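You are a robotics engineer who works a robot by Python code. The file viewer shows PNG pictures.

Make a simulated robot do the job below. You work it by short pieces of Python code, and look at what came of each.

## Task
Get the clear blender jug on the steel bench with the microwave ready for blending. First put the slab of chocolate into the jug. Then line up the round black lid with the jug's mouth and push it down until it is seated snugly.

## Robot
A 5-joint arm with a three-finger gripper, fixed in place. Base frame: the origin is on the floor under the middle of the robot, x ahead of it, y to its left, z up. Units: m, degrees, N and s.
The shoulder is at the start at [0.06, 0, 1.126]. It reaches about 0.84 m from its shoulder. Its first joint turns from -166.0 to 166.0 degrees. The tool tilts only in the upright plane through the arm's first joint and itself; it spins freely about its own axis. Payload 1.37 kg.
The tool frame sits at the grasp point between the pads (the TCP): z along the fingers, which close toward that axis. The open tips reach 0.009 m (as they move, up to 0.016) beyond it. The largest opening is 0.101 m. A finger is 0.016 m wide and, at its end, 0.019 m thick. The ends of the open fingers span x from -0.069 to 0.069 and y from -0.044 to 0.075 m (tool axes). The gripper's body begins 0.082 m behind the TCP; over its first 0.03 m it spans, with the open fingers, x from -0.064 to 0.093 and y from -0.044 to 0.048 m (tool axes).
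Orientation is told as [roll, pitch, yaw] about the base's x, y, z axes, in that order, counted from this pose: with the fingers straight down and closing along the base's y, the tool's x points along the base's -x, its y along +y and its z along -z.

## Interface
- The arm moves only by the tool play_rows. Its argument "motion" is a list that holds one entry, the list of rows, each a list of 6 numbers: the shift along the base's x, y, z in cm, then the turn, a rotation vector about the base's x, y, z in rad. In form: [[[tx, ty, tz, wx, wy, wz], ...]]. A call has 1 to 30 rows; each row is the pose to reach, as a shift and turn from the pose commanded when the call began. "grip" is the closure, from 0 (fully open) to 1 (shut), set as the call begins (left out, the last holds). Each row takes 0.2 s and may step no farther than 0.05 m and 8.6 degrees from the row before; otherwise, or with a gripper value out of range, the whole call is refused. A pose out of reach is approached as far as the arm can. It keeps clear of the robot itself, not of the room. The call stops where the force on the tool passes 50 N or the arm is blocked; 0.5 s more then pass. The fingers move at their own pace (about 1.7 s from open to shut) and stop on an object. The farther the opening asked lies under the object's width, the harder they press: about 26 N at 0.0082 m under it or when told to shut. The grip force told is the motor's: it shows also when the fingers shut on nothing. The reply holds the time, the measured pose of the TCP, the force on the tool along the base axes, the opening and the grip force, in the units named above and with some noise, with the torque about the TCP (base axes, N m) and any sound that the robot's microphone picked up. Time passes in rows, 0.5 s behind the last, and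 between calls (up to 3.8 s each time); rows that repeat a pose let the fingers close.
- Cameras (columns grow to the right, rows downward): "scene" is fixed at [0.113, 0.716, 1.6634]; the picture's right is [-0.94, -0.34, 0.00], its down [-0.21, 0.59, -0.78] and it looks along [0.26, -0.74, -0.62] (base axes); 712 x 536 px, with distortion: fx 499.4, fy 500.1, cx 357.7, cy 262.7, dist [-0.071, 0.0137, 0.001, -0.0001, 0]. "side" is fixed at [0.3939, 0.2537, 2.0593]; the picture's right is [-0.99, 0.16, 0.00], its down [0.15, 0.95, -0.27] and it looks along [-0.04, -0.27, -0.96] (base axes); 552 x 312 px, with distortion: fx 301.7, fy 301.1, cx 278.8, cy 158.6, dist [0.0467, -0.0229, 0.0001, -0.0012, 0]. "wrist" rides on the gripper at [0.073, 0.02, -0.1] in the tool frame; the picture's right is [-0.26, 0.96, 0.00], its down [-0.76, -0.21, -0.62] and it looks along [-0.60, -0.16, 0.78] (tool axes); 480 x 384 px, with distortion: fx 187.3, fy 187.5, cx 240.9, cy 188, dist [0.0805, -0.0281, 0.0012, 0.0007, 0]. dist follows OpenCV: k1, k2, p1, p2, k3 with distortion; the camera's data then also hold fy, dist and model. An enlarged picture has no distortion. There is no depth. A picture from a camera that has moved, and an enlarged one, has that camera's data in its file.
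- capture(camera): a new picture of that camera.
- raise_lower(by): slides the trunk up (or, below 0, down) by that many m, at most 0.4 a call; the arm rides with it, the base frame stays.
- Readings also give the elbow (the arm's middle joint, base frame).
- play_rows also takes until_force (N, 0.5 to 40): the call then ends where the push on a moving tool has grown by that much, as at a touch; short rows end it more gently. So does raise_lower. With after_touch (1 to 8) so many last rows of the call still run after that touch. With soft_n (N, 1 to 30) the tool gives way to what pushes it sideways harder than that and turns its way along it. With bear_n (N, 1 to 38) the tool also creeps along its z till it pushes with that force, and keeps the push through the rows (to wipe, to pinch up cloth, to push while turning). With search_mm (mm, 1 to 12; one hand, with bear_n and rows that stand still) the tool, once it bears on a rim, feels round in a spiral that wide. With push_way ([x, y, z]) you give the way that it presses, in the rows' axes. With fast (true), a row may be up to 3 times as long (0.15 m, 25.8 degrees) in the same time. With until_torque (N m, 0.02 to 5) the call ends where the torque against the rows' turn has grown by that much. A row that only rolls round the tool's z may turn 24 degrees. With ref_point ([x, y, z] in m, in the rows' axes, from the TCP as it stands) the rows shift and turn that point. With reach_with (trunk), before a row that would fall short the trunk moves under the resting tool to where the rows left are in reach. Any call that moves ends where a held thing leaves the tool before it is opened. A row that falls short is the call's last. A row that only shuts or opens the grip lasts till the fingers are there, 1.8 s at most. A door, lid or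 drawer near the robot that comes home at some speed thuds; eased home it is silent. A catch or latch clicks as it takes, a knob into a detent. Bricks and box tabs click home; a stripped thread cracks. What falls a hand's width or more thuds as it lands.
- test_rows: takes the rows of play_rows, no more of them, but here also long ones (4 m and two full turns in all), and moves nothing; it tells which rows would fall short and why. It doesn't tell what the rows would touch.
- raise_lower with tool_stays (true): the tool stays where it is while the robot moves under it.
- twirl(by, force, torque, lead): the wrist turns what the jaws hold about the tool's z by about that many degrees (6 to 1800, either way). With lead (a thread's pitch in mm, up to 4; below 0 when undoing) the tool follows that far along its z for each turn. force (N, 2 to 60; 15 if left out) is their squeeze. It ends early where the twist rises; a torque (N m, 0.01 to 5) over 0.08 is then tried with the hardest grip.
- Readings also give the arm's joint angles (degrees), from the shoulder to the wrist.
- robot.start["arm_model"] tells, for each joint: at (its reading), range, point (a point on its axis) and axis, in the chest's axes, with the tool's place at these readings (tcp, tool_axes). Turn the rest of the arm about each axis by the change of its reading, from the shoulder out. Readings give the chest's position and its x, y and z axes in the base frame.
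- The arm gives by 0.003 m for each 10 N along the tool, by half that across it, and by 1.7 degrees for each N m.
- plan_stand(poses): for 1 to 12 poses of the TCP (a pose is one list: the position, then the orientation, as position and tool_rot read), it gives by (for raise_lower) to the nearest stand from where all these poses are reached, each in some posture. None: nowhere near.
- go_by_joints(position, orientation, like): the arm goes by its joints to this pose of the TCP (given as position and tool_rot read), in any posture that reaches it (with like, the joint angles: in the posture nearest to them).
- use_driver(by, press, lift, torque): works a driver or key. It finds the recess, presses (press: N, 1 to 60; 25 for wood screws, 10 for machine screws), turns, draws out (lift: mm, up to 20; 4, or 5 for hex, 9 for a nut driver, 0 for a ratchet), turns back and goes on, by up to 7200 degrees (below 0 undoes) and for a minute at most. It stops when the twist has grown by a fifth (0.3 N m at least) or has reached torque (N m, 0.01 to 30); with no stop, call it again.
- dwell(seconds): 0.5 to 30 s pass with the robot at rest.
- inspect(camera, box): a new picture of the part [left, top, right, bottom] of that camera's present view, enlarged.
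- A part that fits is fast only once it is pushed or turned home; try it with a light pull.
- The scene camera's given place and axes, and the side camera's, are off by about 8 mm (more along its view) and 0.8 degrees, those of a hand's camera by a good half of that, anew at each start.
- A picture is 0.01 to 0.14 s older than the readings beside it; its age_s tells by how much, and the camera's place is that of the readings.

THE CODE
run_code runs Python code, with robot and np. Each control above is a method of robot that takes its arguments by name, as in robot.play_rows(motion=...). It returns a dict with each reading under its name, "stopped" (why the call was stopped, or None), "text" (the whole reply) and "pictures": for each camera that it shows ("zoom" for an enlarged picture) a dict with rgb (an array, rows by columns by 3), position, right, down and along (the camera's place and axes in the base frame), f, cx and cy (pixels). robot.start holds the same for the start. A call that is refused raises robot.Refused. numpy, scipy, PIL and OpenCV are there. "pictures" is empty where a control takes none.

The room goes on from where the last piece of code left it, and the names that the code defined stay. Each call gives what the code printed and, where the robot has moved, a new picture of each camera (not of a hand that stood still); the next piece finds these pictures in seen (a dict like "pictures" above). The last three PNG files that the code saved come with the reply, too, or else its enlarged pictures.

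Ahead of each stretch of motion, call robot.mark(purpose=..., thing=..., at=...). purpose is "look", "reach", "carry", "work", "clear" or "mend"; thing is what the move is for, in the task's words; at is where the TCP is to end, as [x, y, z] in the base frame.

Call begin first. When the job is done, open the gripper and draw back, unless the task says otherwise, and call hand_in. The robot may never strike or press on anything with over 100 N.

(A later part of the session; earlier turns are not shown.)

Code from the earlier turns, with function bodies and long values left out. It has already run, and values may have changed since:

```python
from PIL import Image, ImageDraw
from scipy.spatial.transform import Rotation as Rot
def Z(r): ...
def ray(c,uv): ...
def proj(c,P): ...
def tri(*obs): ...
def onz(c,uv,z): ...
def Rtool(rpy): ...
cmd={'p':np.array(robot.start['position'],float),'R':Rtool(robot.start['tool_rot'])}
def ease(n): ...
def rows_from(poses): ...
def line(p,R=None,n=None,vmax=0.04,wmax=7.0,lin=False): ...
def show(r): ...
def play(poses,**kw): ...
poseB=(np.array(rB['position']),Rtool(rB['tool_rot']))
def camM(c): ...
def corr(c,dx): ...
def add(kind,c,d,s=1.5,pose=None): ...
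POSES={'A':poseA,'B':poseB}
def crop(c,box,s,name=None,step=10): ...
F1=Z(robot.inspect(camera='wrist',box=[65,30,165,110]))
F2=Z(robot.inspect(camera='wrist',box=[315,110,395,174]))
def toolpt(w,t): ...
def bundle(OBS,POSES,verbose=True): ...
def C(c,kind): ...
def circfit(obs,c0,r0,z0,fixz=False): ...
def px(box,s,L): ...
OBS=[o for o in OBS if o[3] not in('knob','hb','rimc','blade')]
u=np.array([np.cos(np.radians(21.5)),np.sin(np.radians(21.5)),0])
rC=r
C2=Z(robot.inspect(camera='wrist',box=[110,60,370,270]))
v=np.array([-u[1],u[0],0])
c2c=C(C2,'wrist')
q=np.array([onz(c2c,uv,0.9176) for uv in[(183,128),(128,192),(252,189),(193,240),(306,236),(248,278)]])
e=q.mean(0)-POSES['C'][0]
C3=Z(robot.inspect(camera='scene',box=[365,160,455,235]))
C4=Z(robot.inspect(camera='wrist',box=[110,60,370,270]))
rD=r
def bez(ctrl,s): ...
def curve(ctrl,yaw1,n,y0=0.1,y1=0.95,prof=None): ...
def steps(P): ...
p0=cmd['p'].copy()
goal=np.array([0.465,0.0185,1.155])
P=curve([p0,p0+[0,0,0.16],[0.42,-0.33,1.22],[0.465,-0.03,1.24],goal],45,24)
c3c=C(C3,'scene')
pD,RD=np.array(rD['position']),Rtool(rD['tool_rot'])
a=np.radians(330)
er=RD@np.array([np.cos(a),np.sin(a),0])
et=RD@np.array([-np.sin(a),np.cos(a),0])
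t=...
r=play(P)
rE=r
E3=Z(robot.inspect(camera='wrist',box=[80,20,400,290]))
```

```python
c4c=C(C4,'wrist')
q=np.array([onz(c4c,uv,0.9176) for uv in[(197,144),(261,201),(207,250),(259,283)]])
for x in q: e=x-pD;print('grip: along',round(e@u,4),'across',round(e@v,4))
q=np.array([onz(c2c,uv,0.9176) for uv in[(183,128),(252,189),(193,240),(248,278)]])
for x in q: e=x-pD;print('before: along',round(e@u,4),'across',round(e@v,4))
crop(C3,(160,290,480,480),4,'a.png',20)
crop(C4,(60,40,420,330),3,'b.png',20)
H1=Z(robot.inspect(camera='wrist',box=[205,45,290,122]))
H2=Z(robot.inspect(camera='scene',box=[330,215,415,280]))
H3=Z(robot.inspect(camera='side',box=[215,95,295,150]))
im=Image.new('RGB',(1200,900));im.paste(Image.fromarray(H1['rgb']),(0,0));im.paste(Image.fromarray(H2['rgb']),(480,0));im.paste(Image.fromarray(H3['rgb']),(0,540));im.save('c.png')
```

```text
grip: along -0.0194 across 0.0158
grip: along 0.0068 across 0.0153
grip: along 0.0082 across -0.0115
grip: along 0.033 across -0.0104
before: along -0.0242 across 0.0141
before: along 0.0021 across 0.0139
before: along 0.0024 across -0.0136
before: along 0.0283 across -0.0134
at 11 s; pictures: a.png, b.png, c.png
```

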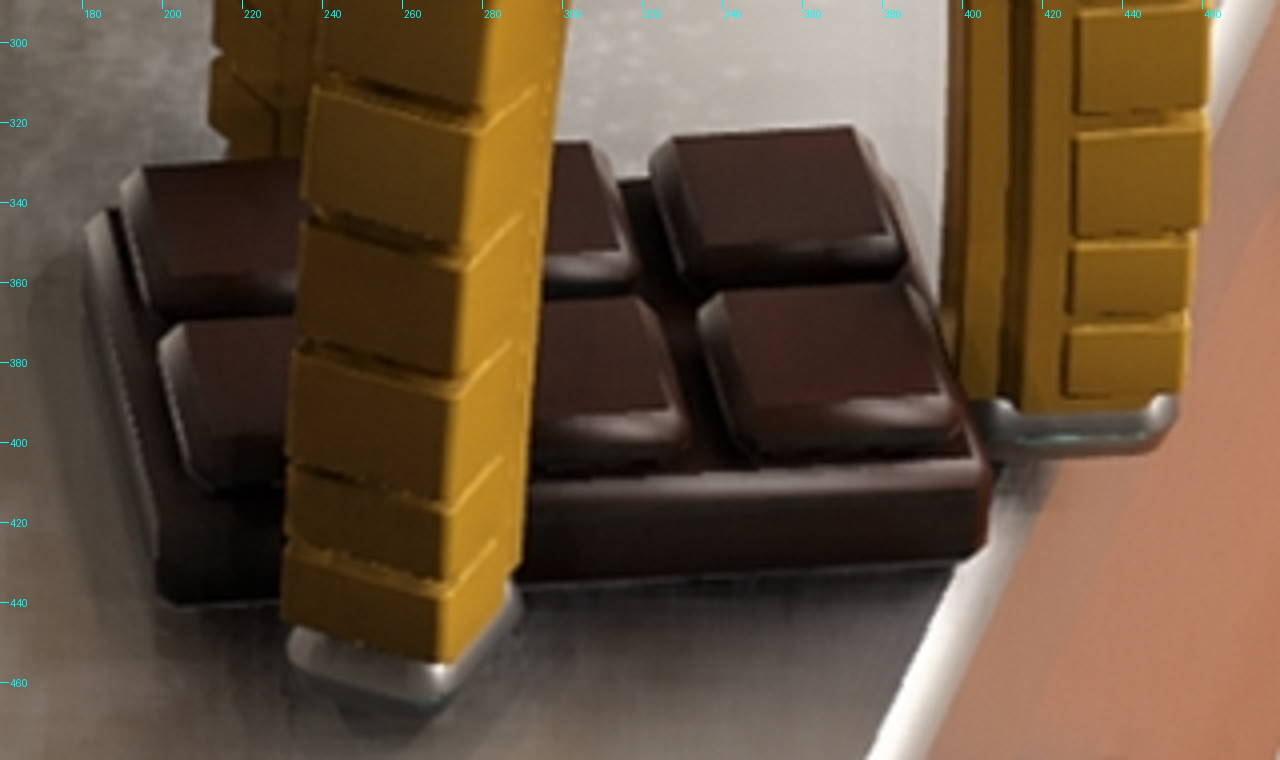

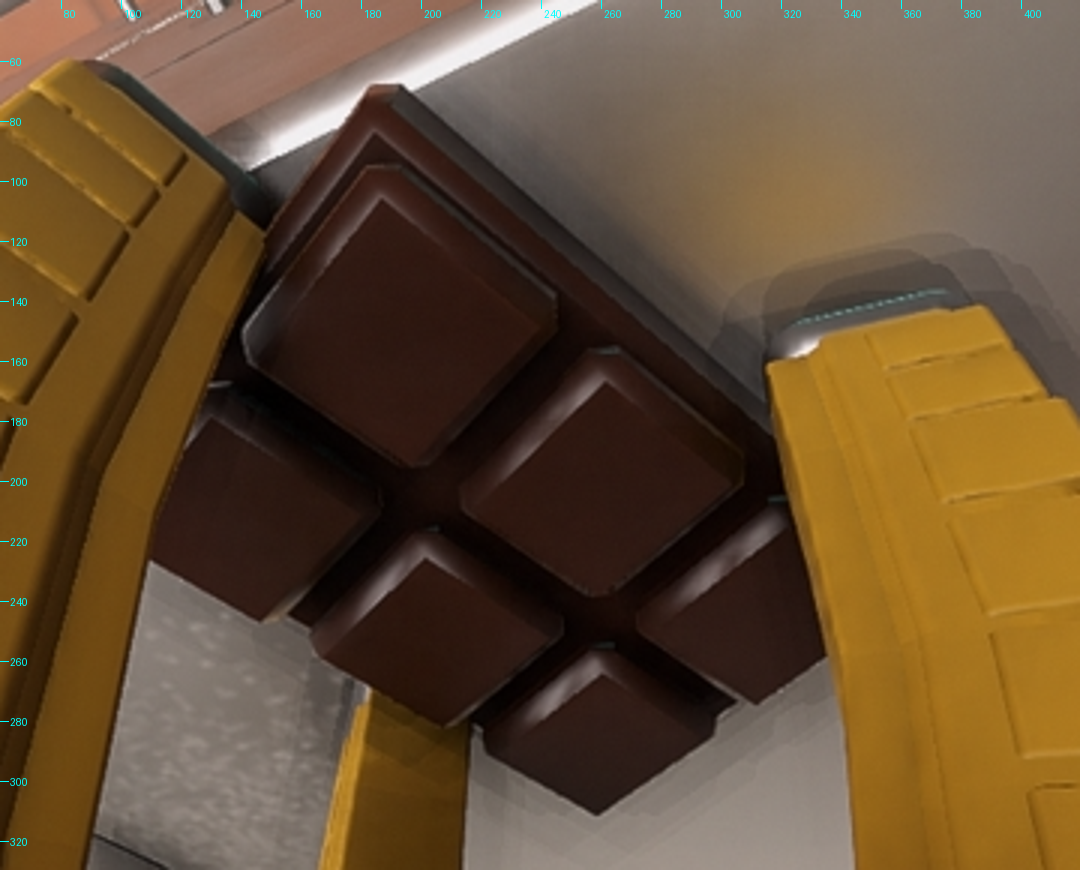

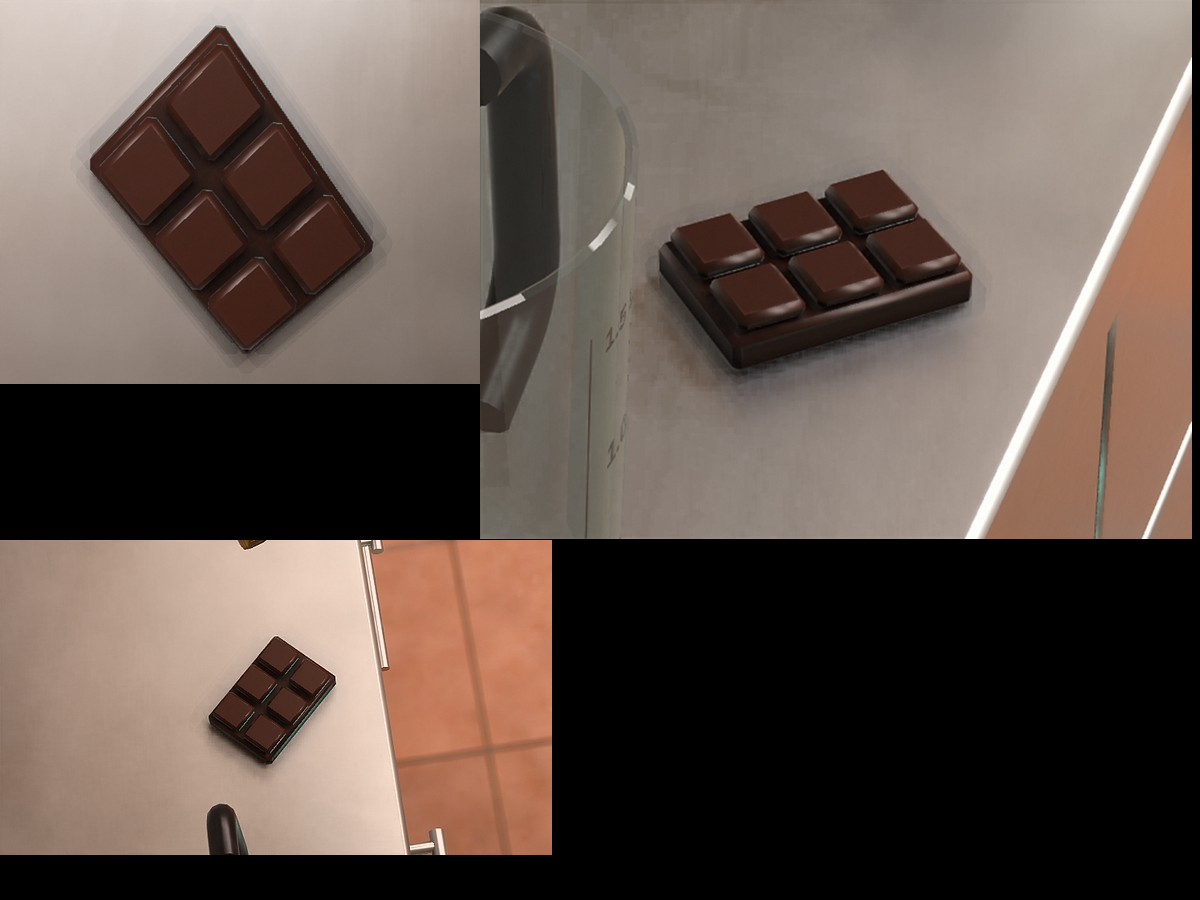

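```python
def onfinger(c,uv,pose,ang,t):
    p,R=pose;a=np.radians(ang);er=R@np.array([np.cos(a),np.sin(a),0]);et=R@np.array([-np.sin(a),np.cos(a),0])
    o,d=ray(c,uv);k=((p+t*et-o)@et)/(d@et);X=o+k*d-p
    return round(float(X@er),4),round(float(X@R[:,2]),4)
PD=(pD,RD)
print('gripped 0.0622')
print(' 90 I-',onfinger(c4c,(315,161),PD,90,-0.0065),'O-',onfinger(c4c,(386,141.5),PD,90,-0.008),'kink',onfinger(c4c,(339,265),PD,90,-0.0065))
print(' 330 I+',onfinger(c4c,(147.5,119),PD,330,0.0065),'O+',onfinger(c4c,(83,59.5),PD,330,0.008),'kink',onfinger(c4c,(111,211),PD,330,0.0065))
print(' 330 scene pad end',onfinger(c3c,(399,389),PD,330,0.0065),'pad up',onfinger(c3c,(399,300),PD,330,0.0065),'cap bottom',onfinger(c3c,(425,404),PD,330,0.007))
PC=POSES['C']
print('0.0869')
print(' 90 I-',onfinger(c2c,(370,152),PC,90,-0.0065),' 330 I+',onfinger(c2c,(98,80),PC,330,0.0065))
print('0.0985',onfinger(C(F2,'wrist'),(93,184),poseB,90,-0.0065),onfinger(C(F1,'wrist'),(364,277),poseB,330,0.0065))
PE=(np.array(rE['position']),Rtool(rE['tool_rot']))
J1=Z(robot.inspect(camera='wrist',box=[130,90,330,250]))
J2=Z(robot.inspect(camera='scene',box=[325,85,430,175]))
print(rE['opening'])
```

```text
gripped 0.0622
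 90 I- (0.0353, 0.0076) O- (0.0563, 0.0065) kink (0.0326, -0.0377)
 330 I+ (0.0322, 0.0112) O+ (0.0538, 0.0106) kink (0.03, -0.0335)
 330 scene pad end (0.0342, 0.0101) pad up (0.0314, -0.03) cap bottom (0.0446, 0.0169)
0.0869
 90 I- (0.0528, 0.0071)  330 I+ (0.0487, 0.0125)
0.0985 (0.0584, 0.0053) (0.0586, 0.0053)
0.0539
at 11 s; pictures: 041_zoom.png, 042_zoom.png
```

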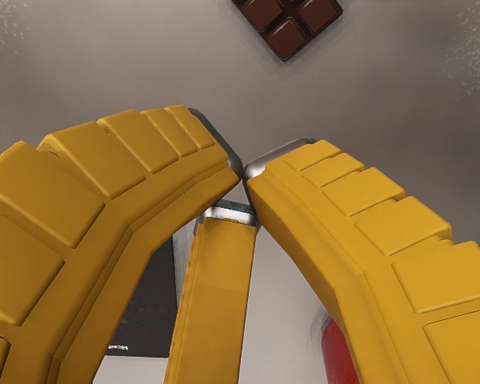

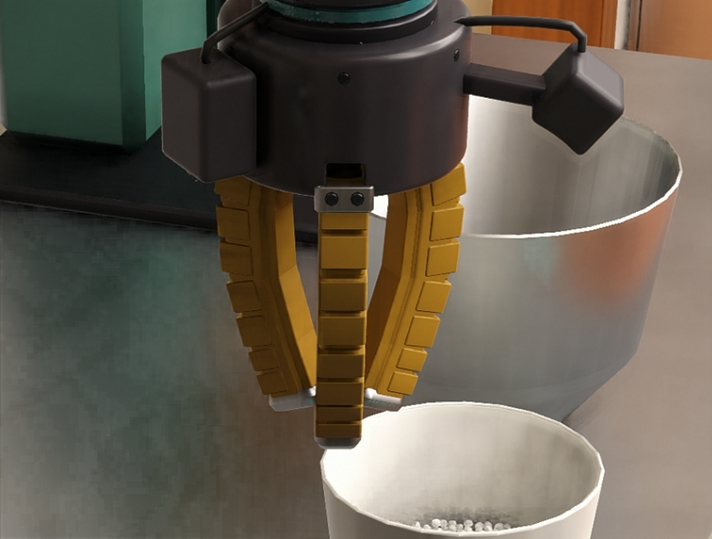

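```python
ims=[crop(x['pictures']['wrist'],(70,35,400,260),4,None,20) for x in (rC,rD,rE)]
ims[0].save('a.png');ims[1].save('b.png');ims[2].save('c.png')
print([x['opening'] for x in (rC,rD,rE)],[x['pictures']['wrist']['age_s'] for x in (rC,rD,rE)])
```

```text
Traceback (most recent call last):
  File "code24", line 2, in <module>
    ims=[crop(x['pictures']['wrist'],(70,35,400,260),4,None,20) for x in (rC,rD,rE)]
              ~~~~~~~~~~~~~^^^^^^^^^
KeyError: 'wrist'
at 11 s; pictures: none, as the robot has not moved
```

```python
crop(C2,(0,0,480,384),3,'a.png',20);crop(C4,(0,0,480,384),3,'b.png',20);crop(E3,(60,90,420,330),4,'c.png',20)
```

```text
at 11 s; pictures: a.png, b.png, c.png
```

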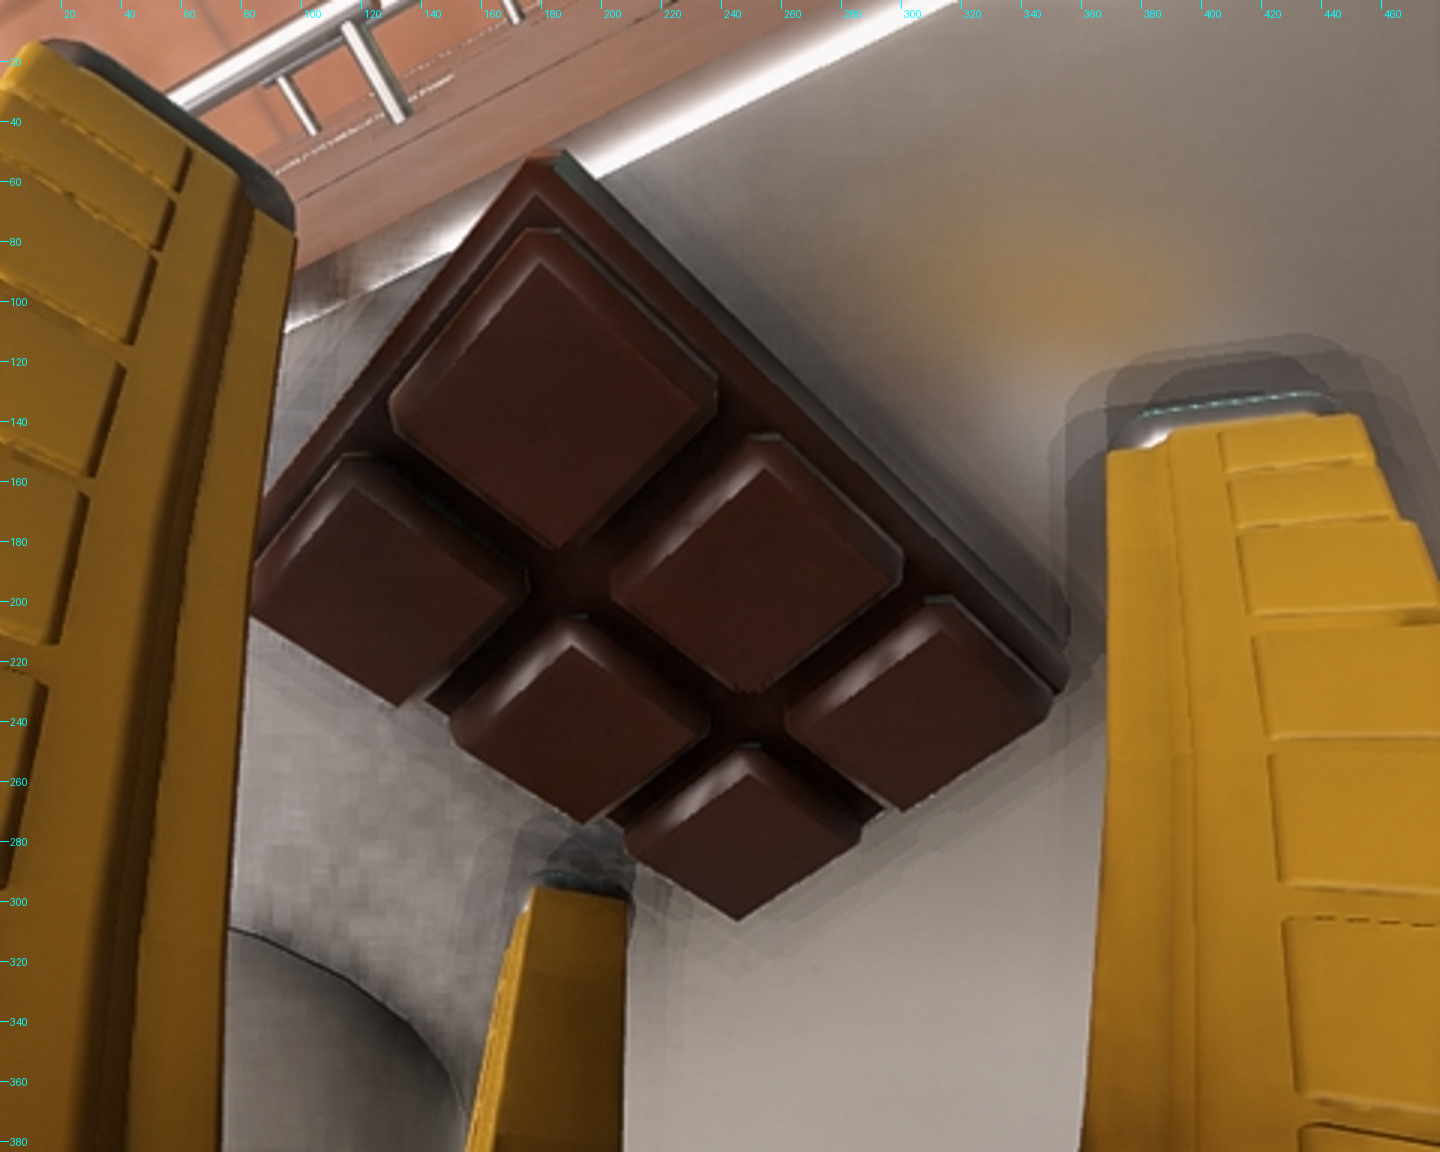

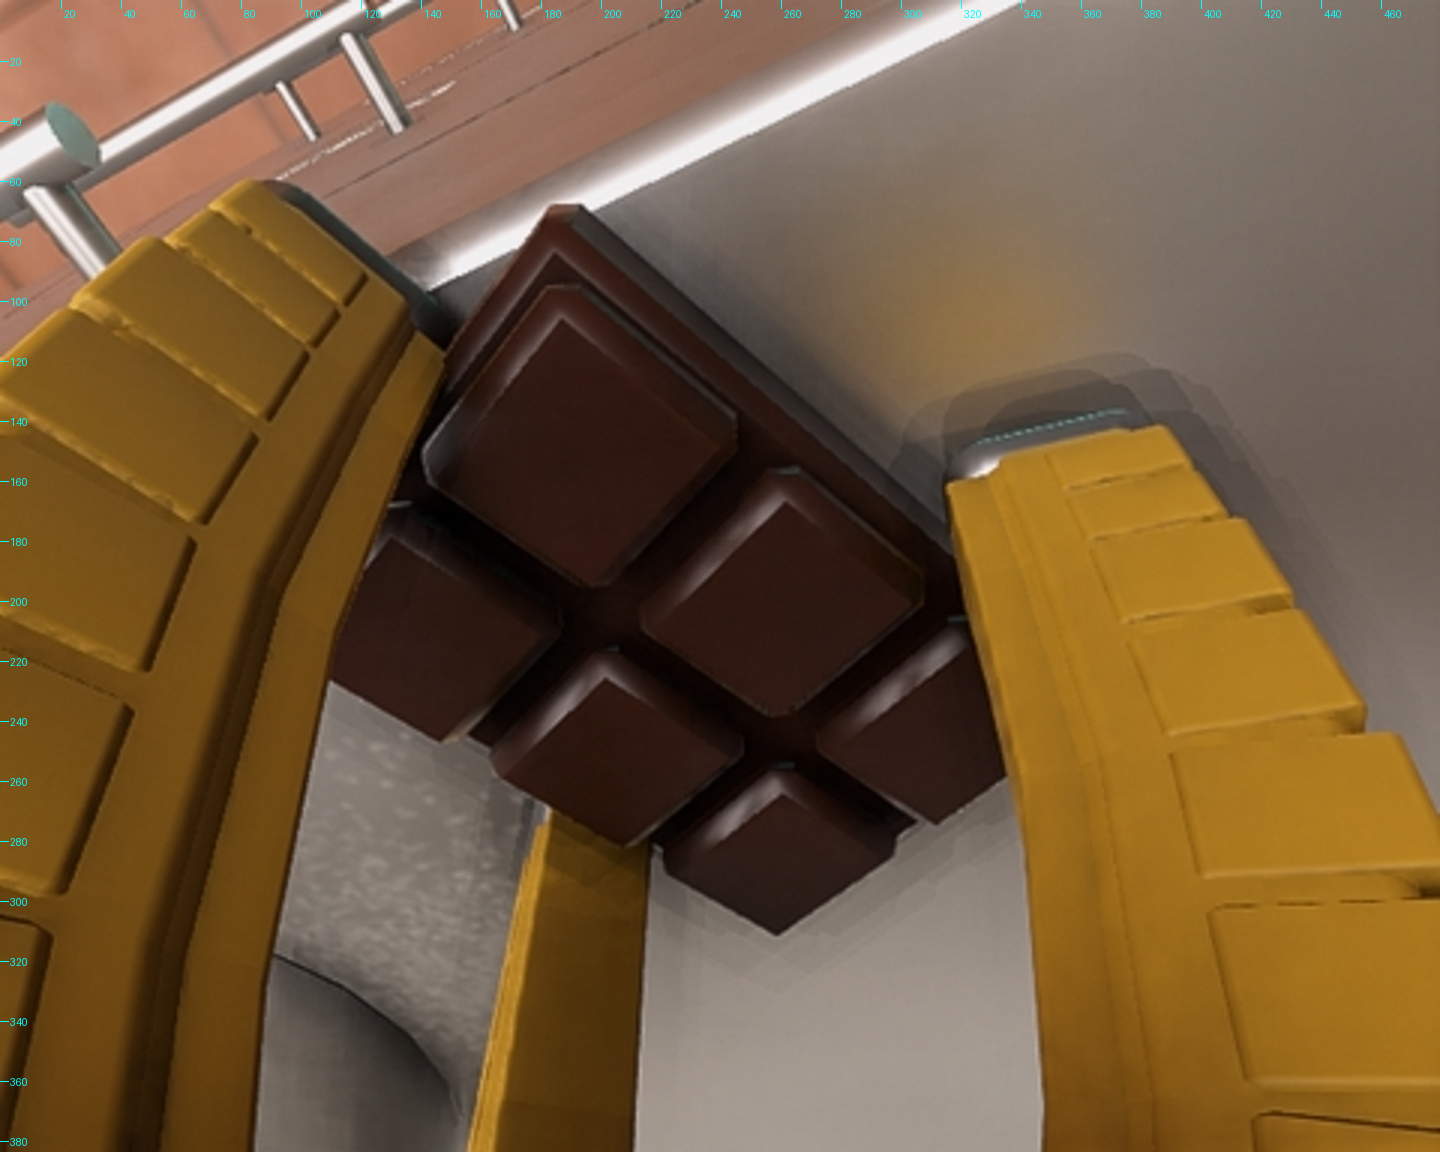

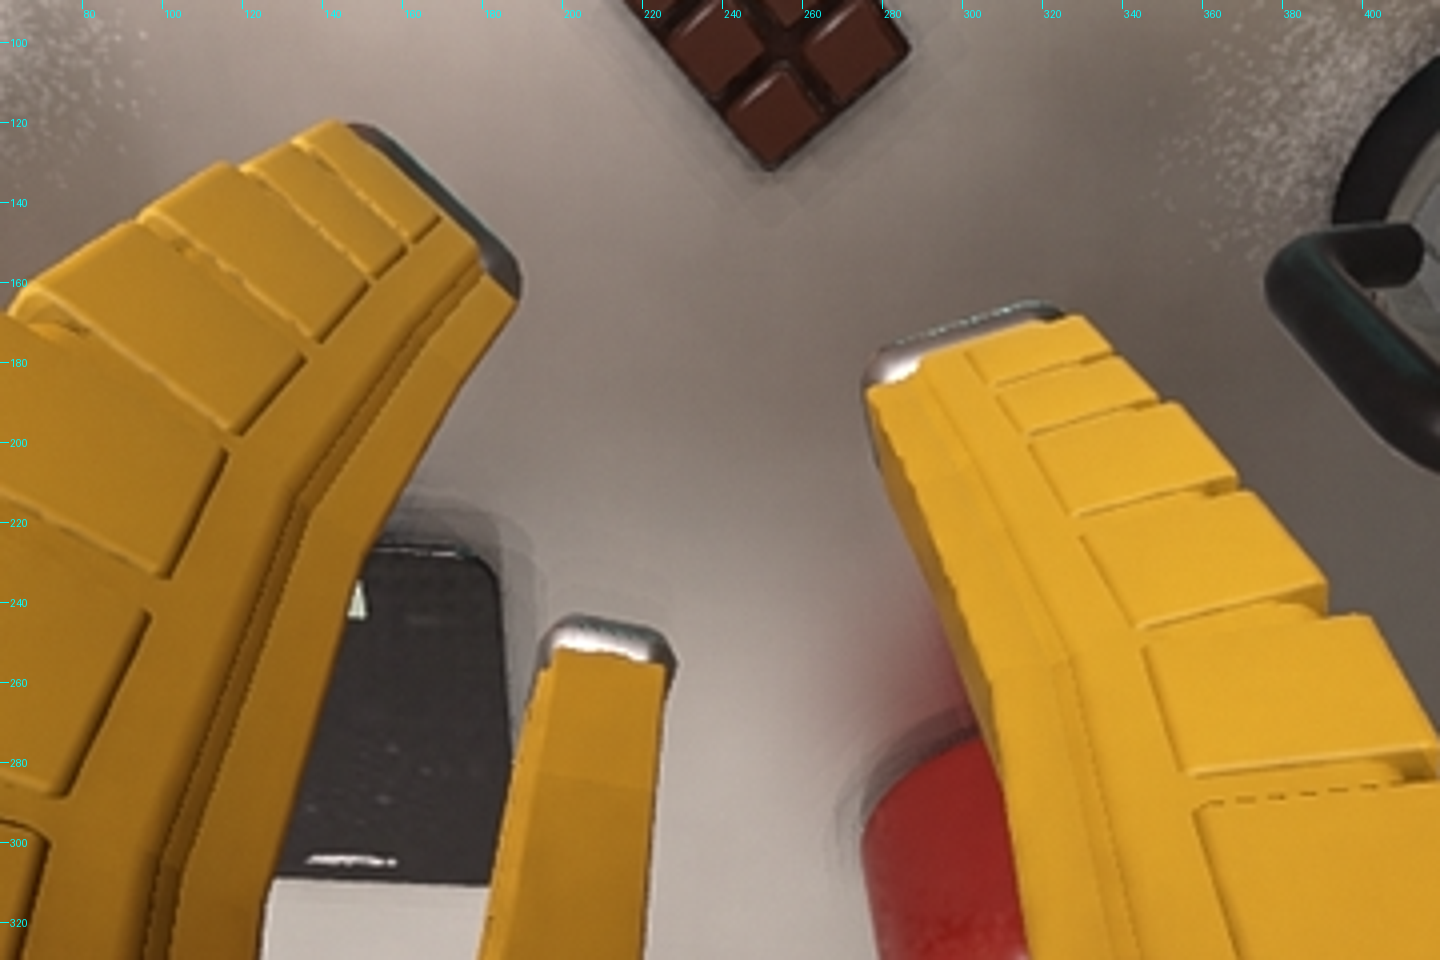

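```python
e3c,j1c=C(E3,'wrist'),C(J1,'wrist')
def ontz(c,uv,pose,ang,z):
    p,R=pose;a=np.radians(ang);o,d=ray(c,uv);o=R.T@(o-p);d=R.T@d;X=o+d*(z-o[2])/d[2]
    return round(float(X[0]*np.cos(a)+X[1]*np.sin(a)),4),round(float(-X[0]*np.sin(a)+X[1]*np.cos(a)),4)
for nm_,c,pose,z,L in(('.0869',c2c,PC,0.008,[(330,(98,77)),(90,(369,150)),(210,(177.5,295)),(210,(208.5,299))]),
   ('grip',c4c,PD,0.0105,[(330,(147.5,119)),(90,(315,161))]),
   ('E3',e3c,PE,0.011,[(330,(188.5,164)),(90,(276.5,187)),(210,(198,251.5)),(210,(225.5,255.5))]),
   ('shut',j1c,PE,0.008,[(330,(240,179)),(90,(246,181)),(210,(204,217)),(210,(255,228))])):
    print(nm_,[(a,ontz(c,uv,pose,a,z)) for a,uv in L])
POSES['E']=PE
add('wrist',H1,dict(d_np=(213,103),d_nm=(146,174),d_mp=(269,179),d_mm=(201,243),d_fp=(319,248),d_fm=(251,306)),1.5,'E')
add('scene',H2,dict(d_np=(430,242),d_nm=(389,192),d_mp=(354,263),d_mm=(313,213),d_fp=(277,286),d_fm=(236,236)),1.5)
add('side',H3,dict(d_np=(310,138),d_nm=(277,115),d_mp=(288,166),d_mm=(255,142),d_fp=(264,195),d_fm=(232,171)),1.0)
D,dp,pts=bundle(OBS,POSES)
```

```text
.0869 [(330, (0.0487, 0.0093)), (90, (0.0527, -0.0068)), (210, (0.0485, 0.004)), (210, (0.0476, -0.0092))]
grip [(330, (0.0323, 0.0068)), (90, (0.0355, -0.0049))]
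E3 [(330, (0.0213, 0.0083)), (90, (0.0281, -0.0037)), (210, (0.0269, 0.0031)), (210, (0.026, -0.0108))]
shut [(330, (0.0009, 0.0057)), (90, (0.0058, -0.0026)), (210, (0.009, 0.0046)), (210, (0.0091, -0.0097))]
cost 44.64919974822885 270
scene [-0.0076 -0.0023  0.0015] [-0.5548 -0.0954  0.3941]
side [-0.0019  0.0018  0.0028] [-0.118  -0.4267 -0.2592]
wrist [0.0082 0.0028 0.0115] [-0.4658  0.553  -0.0878]
[ 0.0454 -0.0917  0.0585  0.0065  0.0055  0.078   0.0079 -0.0038]
{'A': (array([ 0.0004, -0.0003,  0.0001]), array([-0.0306, -0.0161, -0.0159])), 'B': (array([-0.0009,  0.0007, -0.0003]), array([ 0.0863, -0.0174,  0.0546])), 'C': (array([ 0.0003, -0.0012,  0.0001]), array([-0.1499, -0.0799,  0.0573])), 'E': (array([0.0001, 0.0008, 0.0001]), array([ 0.1166, -0.0108,  0.0154]))}
blade [0.4663 0.0174 0.9353] [0.0013 0.0017 0.0026]
c_fm [ 0.4247 -0.4106  0.9176] [0.0008 0.0008 0.0018]
c_fp [ 0.4138 -0.3843  0.9178] [0.0007 0.0007 0.0017]
c_mm [ 0.4007 -0.4205  0.9174] [0.0008 0.0008 0.0018]
c_mp [ 0.3894 -0.3936  0.9181] [0.0007 0.0007 0.0018]
c_nm [ 0.3764 -0.4297  0.9176] [0.0007 0.0009 0.0018]
c_np [ 0.3653 -0.4034  0.9179] [0.0007 0.0008 0.0018]
d_fm [ 0.4582 -0.2184  0.9199] [0.0008 0.0009 0.0018]
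d_fp [ 0.4383 -0.198   0.9205] [0.0008 0.0009 0.0018]
d_mm [ 0.4397 -0.2366  0.9204] [0.0008 0.0009 0.0018]
d_mp [ 0.4199 -0.2163  0.9206] [0.0008 0.0009 0.0018]
d_nm [ 0.4215 -0.2549  0.9199] [0.0007 0.0009 0.0018]
d_np [ 0.4016 -0.2351  0.9195] [0.0007 0.0009 0.0018]
dh [ 0.3234 -0.5004  0.7881] [0.0013 0.0046 0.004 ]
ht [0.5344 0.296  1.1422] [0.002  0.0023 0.0028]
la [0.483  0.2609 0.9409] [0.0015 0.0019 0.0021]
lb [0.5077 0.2894 0.9406] [0.0016 0.002  0.0021]
lc [0.487  0.2921 0.941 ] [0.0016 0.002  0.0021]
ld [0.473  0.2778 0.941 ] [0.0016 0.0019 0.0021]
le [0.4904 0.2791 0.9417] [0.0016 0.0019 0.0021]
lf [0.4536 0.2259 0.9268] [0.0015 0.0018 0.0021]
lg [0.5184 0.2394 0.9275] [0.0016 0.0018 0.0021]
lh [0.5364 0.3193 0.9274] [0.0017 0.0021 0.0022]
li [0.5157 0.3376 0.9272] [0.0017 0.0021 0.0022]
lj [0.4677 0.331  0.9275] [0.0017 0.0021 0.0022]
[('wrist', 'T:B:330O+', [1.7, -4.3]), ('wrist', 'T:B:210I+', [2.2, -3.1]), ('side', 'T:A:90O+', [3.5, 1.3]), ('wrist', 'c_nm', [-2.7, 3.2]), ('scene', 'T:C:s', [-1.6, -3.9])]
at 11 s; pictures: none, as the robot has not moved
```

```python
dc=np.mean([pts[k] for k in pts if k.startswith('d_')],0)
du=(pts['d_fm']+pts['d_fp']-pts['d_nm']-pts['d_np']);ang=np.degrees(np.arctan2(du[1],du[0]));print(dc,ang)
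u=np.array([np.cos(np.radians(ang)),np.sin(np.radians(ang)),0]);v=np.array([-u[1],u[0],0])
g=dc-0.0045*u-0.002*v;g[2]=0.94
p0=cmd['p'].copy()
P=curve([p0,np.r_[g[:2],1.10],np.r_[g[:2],1.02],g],ang-30,12,y0=0,y1=0.7)
print(steps(P),g)
robot.mark(purpose='mend',thing='slab of chocolate',at=[float(g[0]),float(g[1]),0.916])
r=play(P,grip=0.18);rK=r
K1=Z(robot.inspect(camera='scene',box=[325,190,425,275]))
K2=Z(robot.inspect(camera='wrist',box=[130,70,350,245]))
crop(K2,(0,0,480,384),3,'a.png',20);crop(K1,(150,100,550,500),3,'b.png',20)
```

```text
[ 0.4299 -0.2266  0.9201] 45.06336608299952
(np.float64(0.027185286575194645), np.float64(0.9235415449099389)) [ 0.4281 -0.2312  0.94  ]
clock: 14.1
position: [0.4275, -0.2306, 0.9394]
tool_rot: [0.0, 0.0, 14.9]
ft_force: [0.3, 0.0, 0.5]
wrist_torque: [0.01, 0.01, 0.0]
opening: 0.0814
grasp_force: 1.8
joint angles: [32.1, 40.2, 0.0, 102.1, 0.0, 37.7, -47.0]
elbow: [0.2667, -0.1297, 1.3604]
joints allow a turn about the tool's z of: [220.0, -120.0]
trunk travel left (down, up): [-0.525, 0.065]
chest position: [-0.0007, 0.0004, 1.1263]
chest axes: [[1.0, 0.0, 0.0], [0.0, 1.0, 0.0], [0.0, 0.0, 1.0]]
at 14 s; pictures: scene, wrist, side, a.png, b.png
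```

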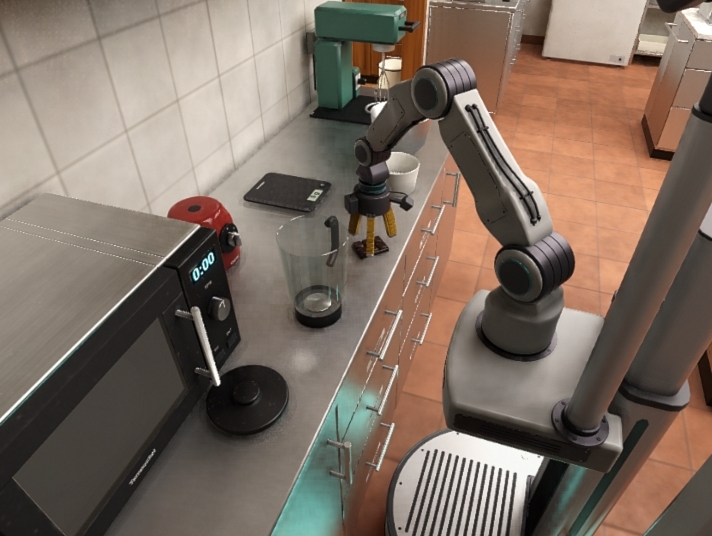

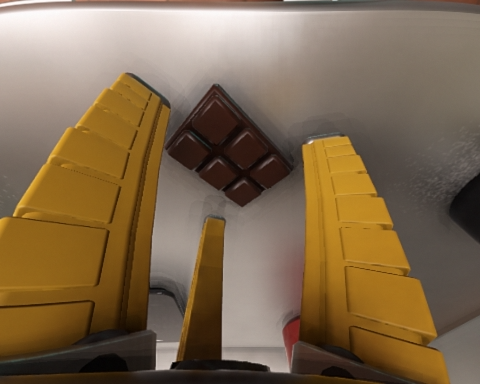

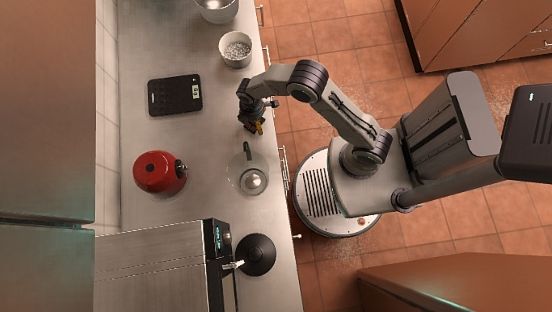

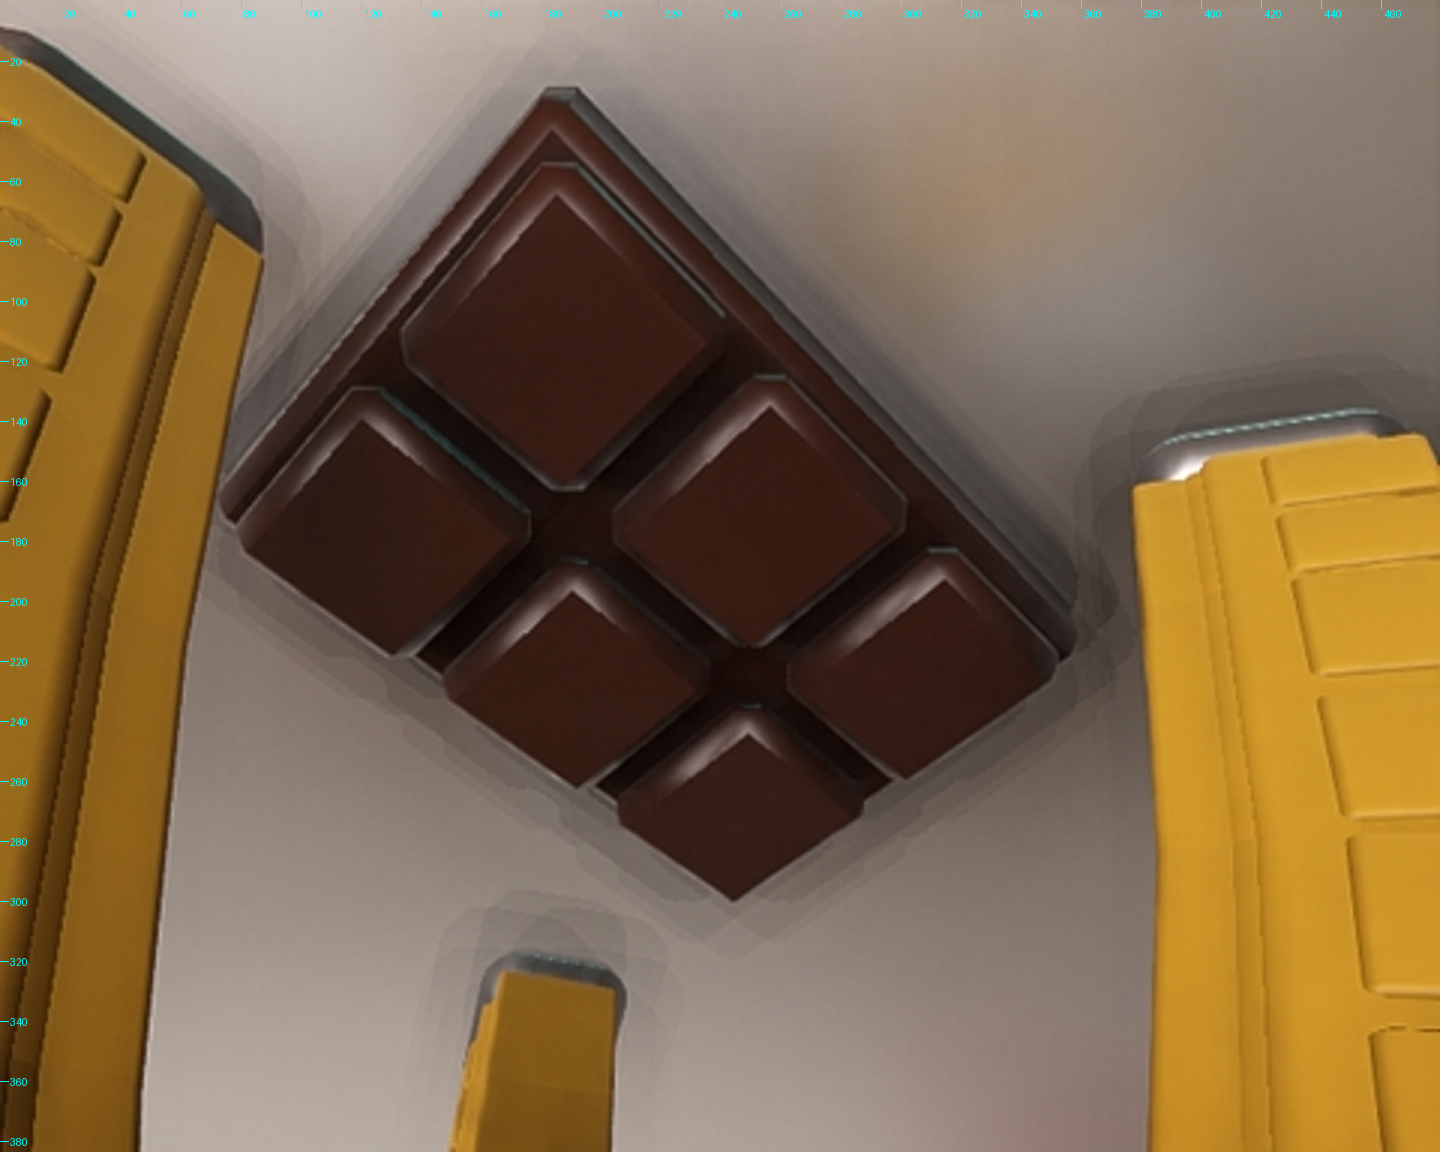

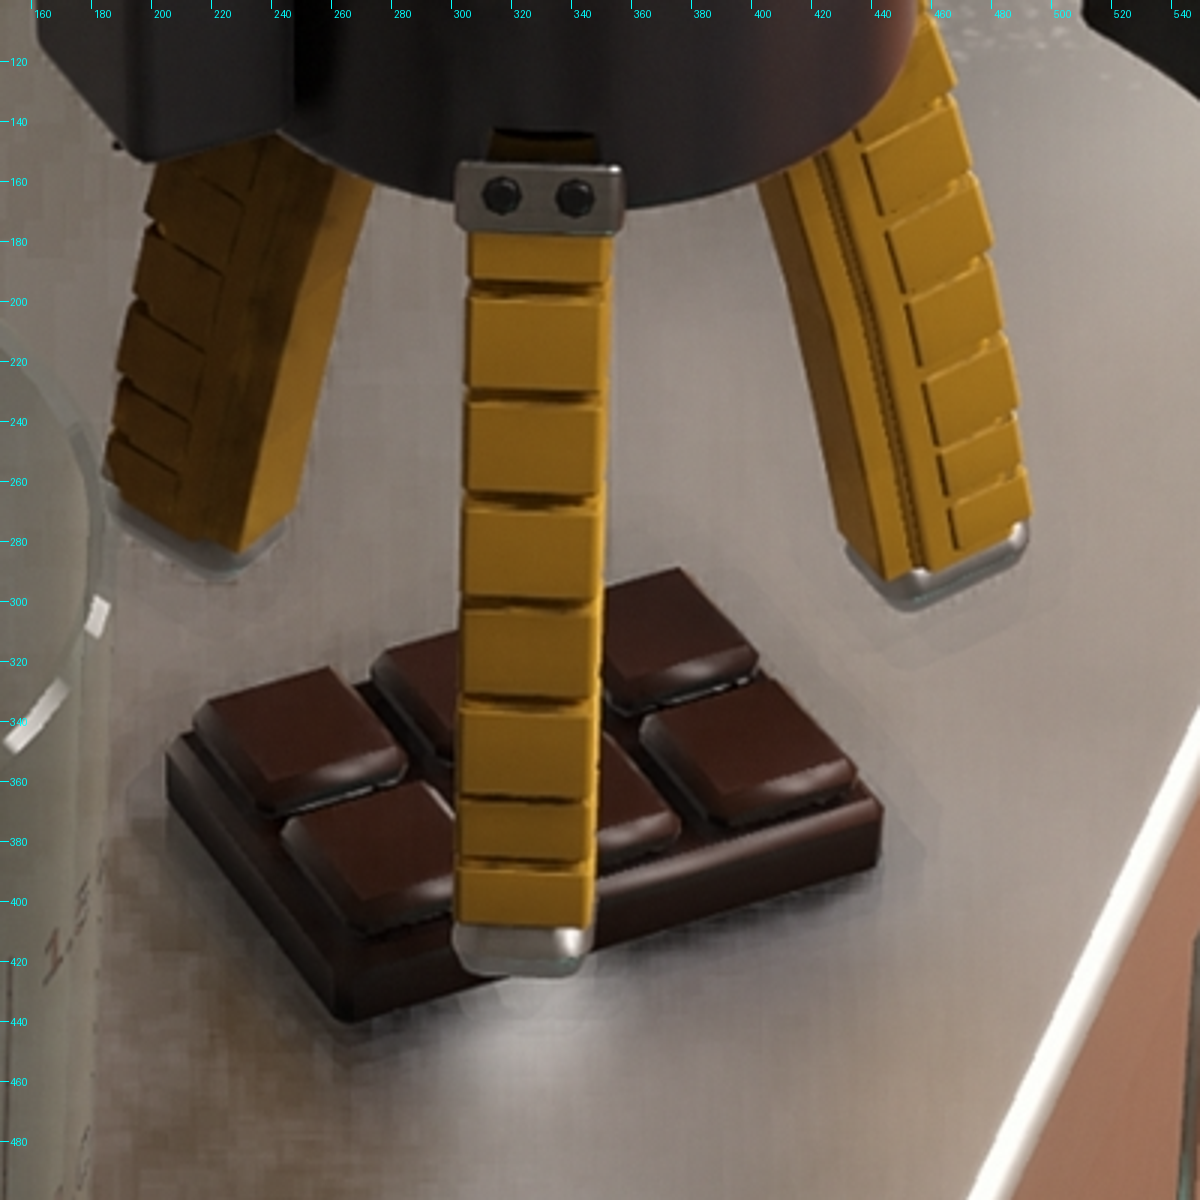

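```python
PK=(np.array(rK['position']),Rtool(rK['tool_rot']));POSES['K']=PK
uvK=px((0,0),3,[(562,345),(380,537),(760,526),(575,692),(924,682),(740,820)])
add('wrist',K2,dict(zip(['d_np','d_nm','d_mp','d_mm','d_fp','d_fm'],uvK)),1.5,'K')
D,dp,pts=bundle(OBS,POSES)
dc=np.mean([pts[k] for k in pts if k.startswith('d_')],0)
du=(pts['d_fm']+pts['d_fp']-pts['d_nm']-pts['d_np']);print(dc,np.degrees(np.arctan2(du[1],du[0])))
e=dc-PK[0]-dp['K'][:3];print('along',e@u,'across',e@v,e[2],cmd['p'])
k1c=C(K1,'scene');k2c=C(K2,'wrist')
for a,uv in((210,px((150,100),3,[(243,552)])[0]),(330,px((150,100),3,[(885,582)])[0])):
    print('scene',a,onfinger(k1c,uv,PK,a,-0.0065 if a==210 else 0.0065))
print([(a,ontz(k2c,uv,PK,a,0.009)) for a,uv in[(330,(87,85)),(90,(377.5,161.5)),(210,(168,323)),(210,(204.5,329.5))]])
print('tri 330',PK[1].T@(tri((k1c,px((150,100),3,[(885,582)])[0]),(k2c,(87,85)))[0]-PK[0]))
print('tri 210',PK[1].T@(tri((k1c,px((150,100),3,[(243,552)])[0]),(k2c,(204.5,329.5)))[0]-PK[0]))
```

```text
cost 47.26436444565972 288
scene [-0.0074 -0.0023  0.0023] [-0.55   -0.09    0.3649]
side [-0.0017  0.0021  0.0037] [-0.0763 -0.4386 -0.2679]
wrist [0.0083 0.0029 0.0116] [-0.454   0.4797 -0.1347]
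[ 0.0453 -0.0916  0.0585  0.0065  0.0055  0.078   0.0079 -0.0038]
{'A': (array([ 0.0004, -0.0003, -0.0001]), array([-0.0077, -0.022 , -0.0134])), 'B': (array([-0.0009,  0.0005, -0.0004]), array([ 0.0816, -0.0133,  0.0569])), 'C': (array([ 0.0001, -0.0015,  0.0001]), array([-0.1541, -0.0724,  0.0545])), 'E': (array([-0.    ,  0.0005, -0.    ]), array([0.0752, 0.0035, 0.0039])), 'K': (array([0.0002, 0.0007, 0.0004]), array([-0.0002,  0.0051,  0.0271]))}
blade [0.4662 0.0168 0.9349] [0.0012 0.0016 0.0026]
c_fm [ 0.4246 -0.4109  0.9174] [0.0007 0.0008 0.0018]
c_fp [ 0.4137 -0.3846  0.9177] [0.0007 0.0007 0.0017]
c_mm [ 0.4006 -0.4208  0.9173] [0.0007 0.0008 0.0018]
c_mp [ 0.3893 -0.394   0.918 ] [0.0007 0.0007 0.0017]
c_nm [ 0.3764 -0.4301  0.9175] [0.0007 0.0008 0.0018]
c_np [ 0.3652 -0.4037  0.9178] [0.0006 0.0007 0.0018]
d_fm [ 0.4581 -0.2191  0.9195] [0.0007 0.0007 0.0017]
d_fp [ 0.4384 -0.199   0.9198] [0.0007 0.0007 0.0017]
d_mm [ 0.4397 -0.2374  0.9199] [0.0007 0.0007 0.0017]
d_mp [ 0.4198 -0.2173  0.9199] [0.0006 0.0007 0.0017]
d_nm [ 0.4214 -0.2557  0.9192] [0.0007 0.0007 0.0018]
d_np [ 0.4016 -0.2358  0.9192] [0.0006 0.0007 0.0018]
dh [ 0.3233 -0.5012  0.7877] [0.0013 0.0046 0.004 ]
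ht [0.5341 0.2955 1.1418] [0.0019 0.002  0.0028]
la [0.4828 0.2603 0.9404] [0.0014 0.0016 0.002 ]
lb [0.5075 0.2887 0.9401] [0.0015 0.0017 0.0021]
lc [0.4868 0.2914 0.9405] [0.0015 0.0017 0.0021]
ld [0.4727 0.2771 0.9406] [0.0014 0.0017 0.002 ]
le [0.4902 0.2784 0.9413] [0.0015 0.0017 0.002 ]
lf [0.4534 0.2253 0.9264] [0.0013 0.0015 0.002 ]
lg [0.5182 0.2388 0.927 ] [0.0014 0.0016 0.002 ]
lh [0.5362 0.3186 0.9268] [0.0016 0.0018 0.0021]
li [0.5155 0.3369 0.9266] [0.0016 0.0018 0.0021]
lj [0.4675 0.3303 0.927 ] [0.0015 0.0018 0.0021]
[('wrist', 'T:B:330O+', [1.8, -4.6]), ('wrist', 'T:B:210I+', [2.1, -3.3]), ('side', 'T:A:90O+', [3.6, 1.5]), ('wrist', 'c_nm', [-2.8, 3.1]), ('scene', 'T:C:s', [-1.4, -4.0])]
[ 0.4298 -0.2274  0.9196] 44.889959146666335
along 0.0032481174571913933 across 0.0003134063019857528 -0.020215065971290115 [ 0.4281 -0.2312  0.94  ]
scene 210 (0.0435, 0.0074)
scene 330 (0.0465, 0.0088)
[(330, (0.0455, 0.0072)), (90, (0.0479, -0.0056)), (210, (0.0474, 0.005)), (210, (0.0475, -0.0082))]
tri 330 [ 0.0434 -0.0158  0.0074]
tri 210 [-0.0411 -0.0148  0.0058]
at 14 s; pictures: none, as the robot has not moved
```

```python
b=cmd['p']-0.0012*u-0.0006*v
zs=[0.935,0.930,0.925,0.921,0.919,0.9175,0.916,0.9145,0.913,0.9115,0.910,0.9085]
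P=[(np.r_[b[:2],z],cmd['R']) for z in zs]
robot.mark(purpose='mend',thing='slab of chocolate',at=[float(b[0]),float(b[1]),0.914])
r=play(P,until_force=2.5)
```

```text
clock: 16.7
position: [0.4294, -0.2319, 0.9143]
tool_rot: [0.0, 0.0, 14.9]
ft_force: [-1.0, -0.3, 1.7]
wrist_torque: [0.03, 0.01, 0.06]
opening: 0.079
grasp_force: 2.9
joint angles: [32.1, 43.5, 0.0, 102.4, 0.0, 34.1, -47.0]
elbow: [0.2784, -0.1405, 1.3495]
joints allow a turn about the tool's z of: [220.0, -120.0]
trunk travel left (down, up): [-0.525, 0.065]
chest position: [-0.0012, -0.0, 1.1248]
chest axes: [[1.0, 0.0, 0.0001], [0.0, 1.0, -0.0001], [-0.0001, 0.0001, 1.0]]
stopped in row 10: the force on the tool changed by as much as was asked; the commanded pose now lies on the row's line, as far along as the tool got
at 17 s; pictures: scene, wrist, side
```

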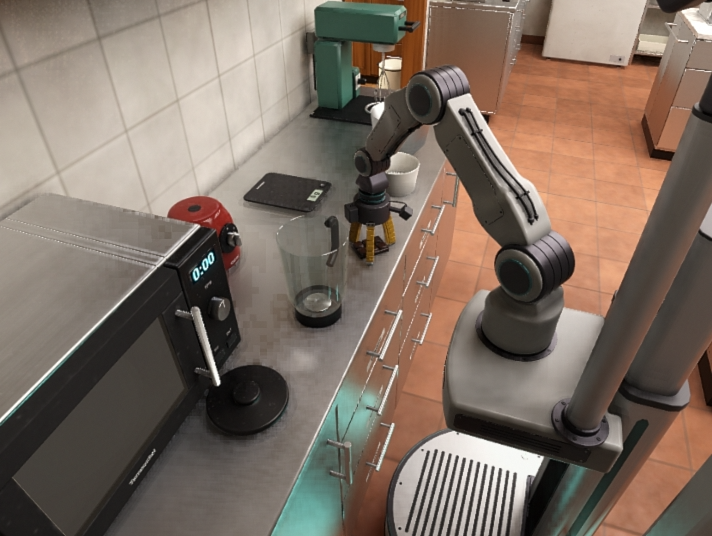

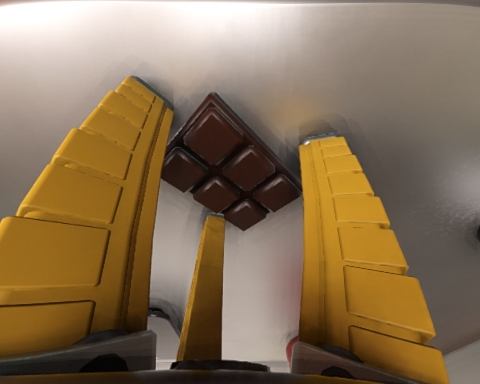

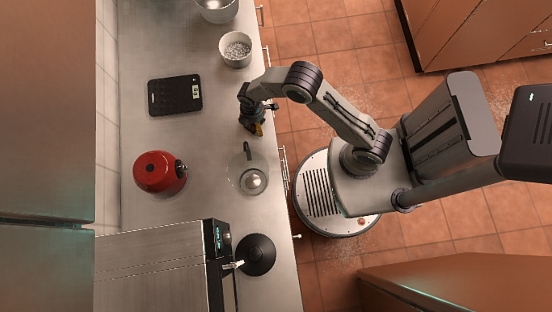

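```python
cmd['p']=np.r_[b[:2],0.9143];cmd['R']=Rtool([0,0,ang-30])
t=cmd['p']+[-0.0008,0,0.0016]
robot.mark(purpose='mend',thing='slab of chocolate',at=[float(x) for x in t])
P=[(cmd['p']+(t-cmd['p'])*s,cmd['R']) for s in(0.4,0.8,1,1,1,1)]
r=play(P,grip=0.40);rL=r
L1=Z(robot.inspect(camera='scene',box=[325,190,425,275]))
L2=Z(robot.inspect(camera='wrist',box=[130,70,350,245]))
```

```text
clock: 18.6
position: [0.4268, -0.2305, 0.9165]
tool_rot: [0.0, 0.0, 14.9]
ft_force: [-0.4, 0.2, 2.5]
mean force: [-0.5, -0.34, 2.75]
wrist_torque: [0.08, -0.02, 0.01]
opening: 0.0633
grasp_force: 14.3
joint angles: [32.1, 43.2, 0.0, 102.6, 0.0, 34.2, -47.0]
elbow: [0.2784, -0.1359, 1.347]
joints allow a turn about the tool's z of: [220.0, -120.0]
trunk travel left (down, up): [-0.525, 0.065]
chest position: [-0.0013, -0.0, 1.1248]
chest axes: [[1.0, 0.0, 0.0002], [0.0, 1.0, -0.0001], [-0.0002, 0.0001, 1.0]]
at 19 s; pictures: scene, wrist, side, 050_zoom.png, 051_zoom.png
```

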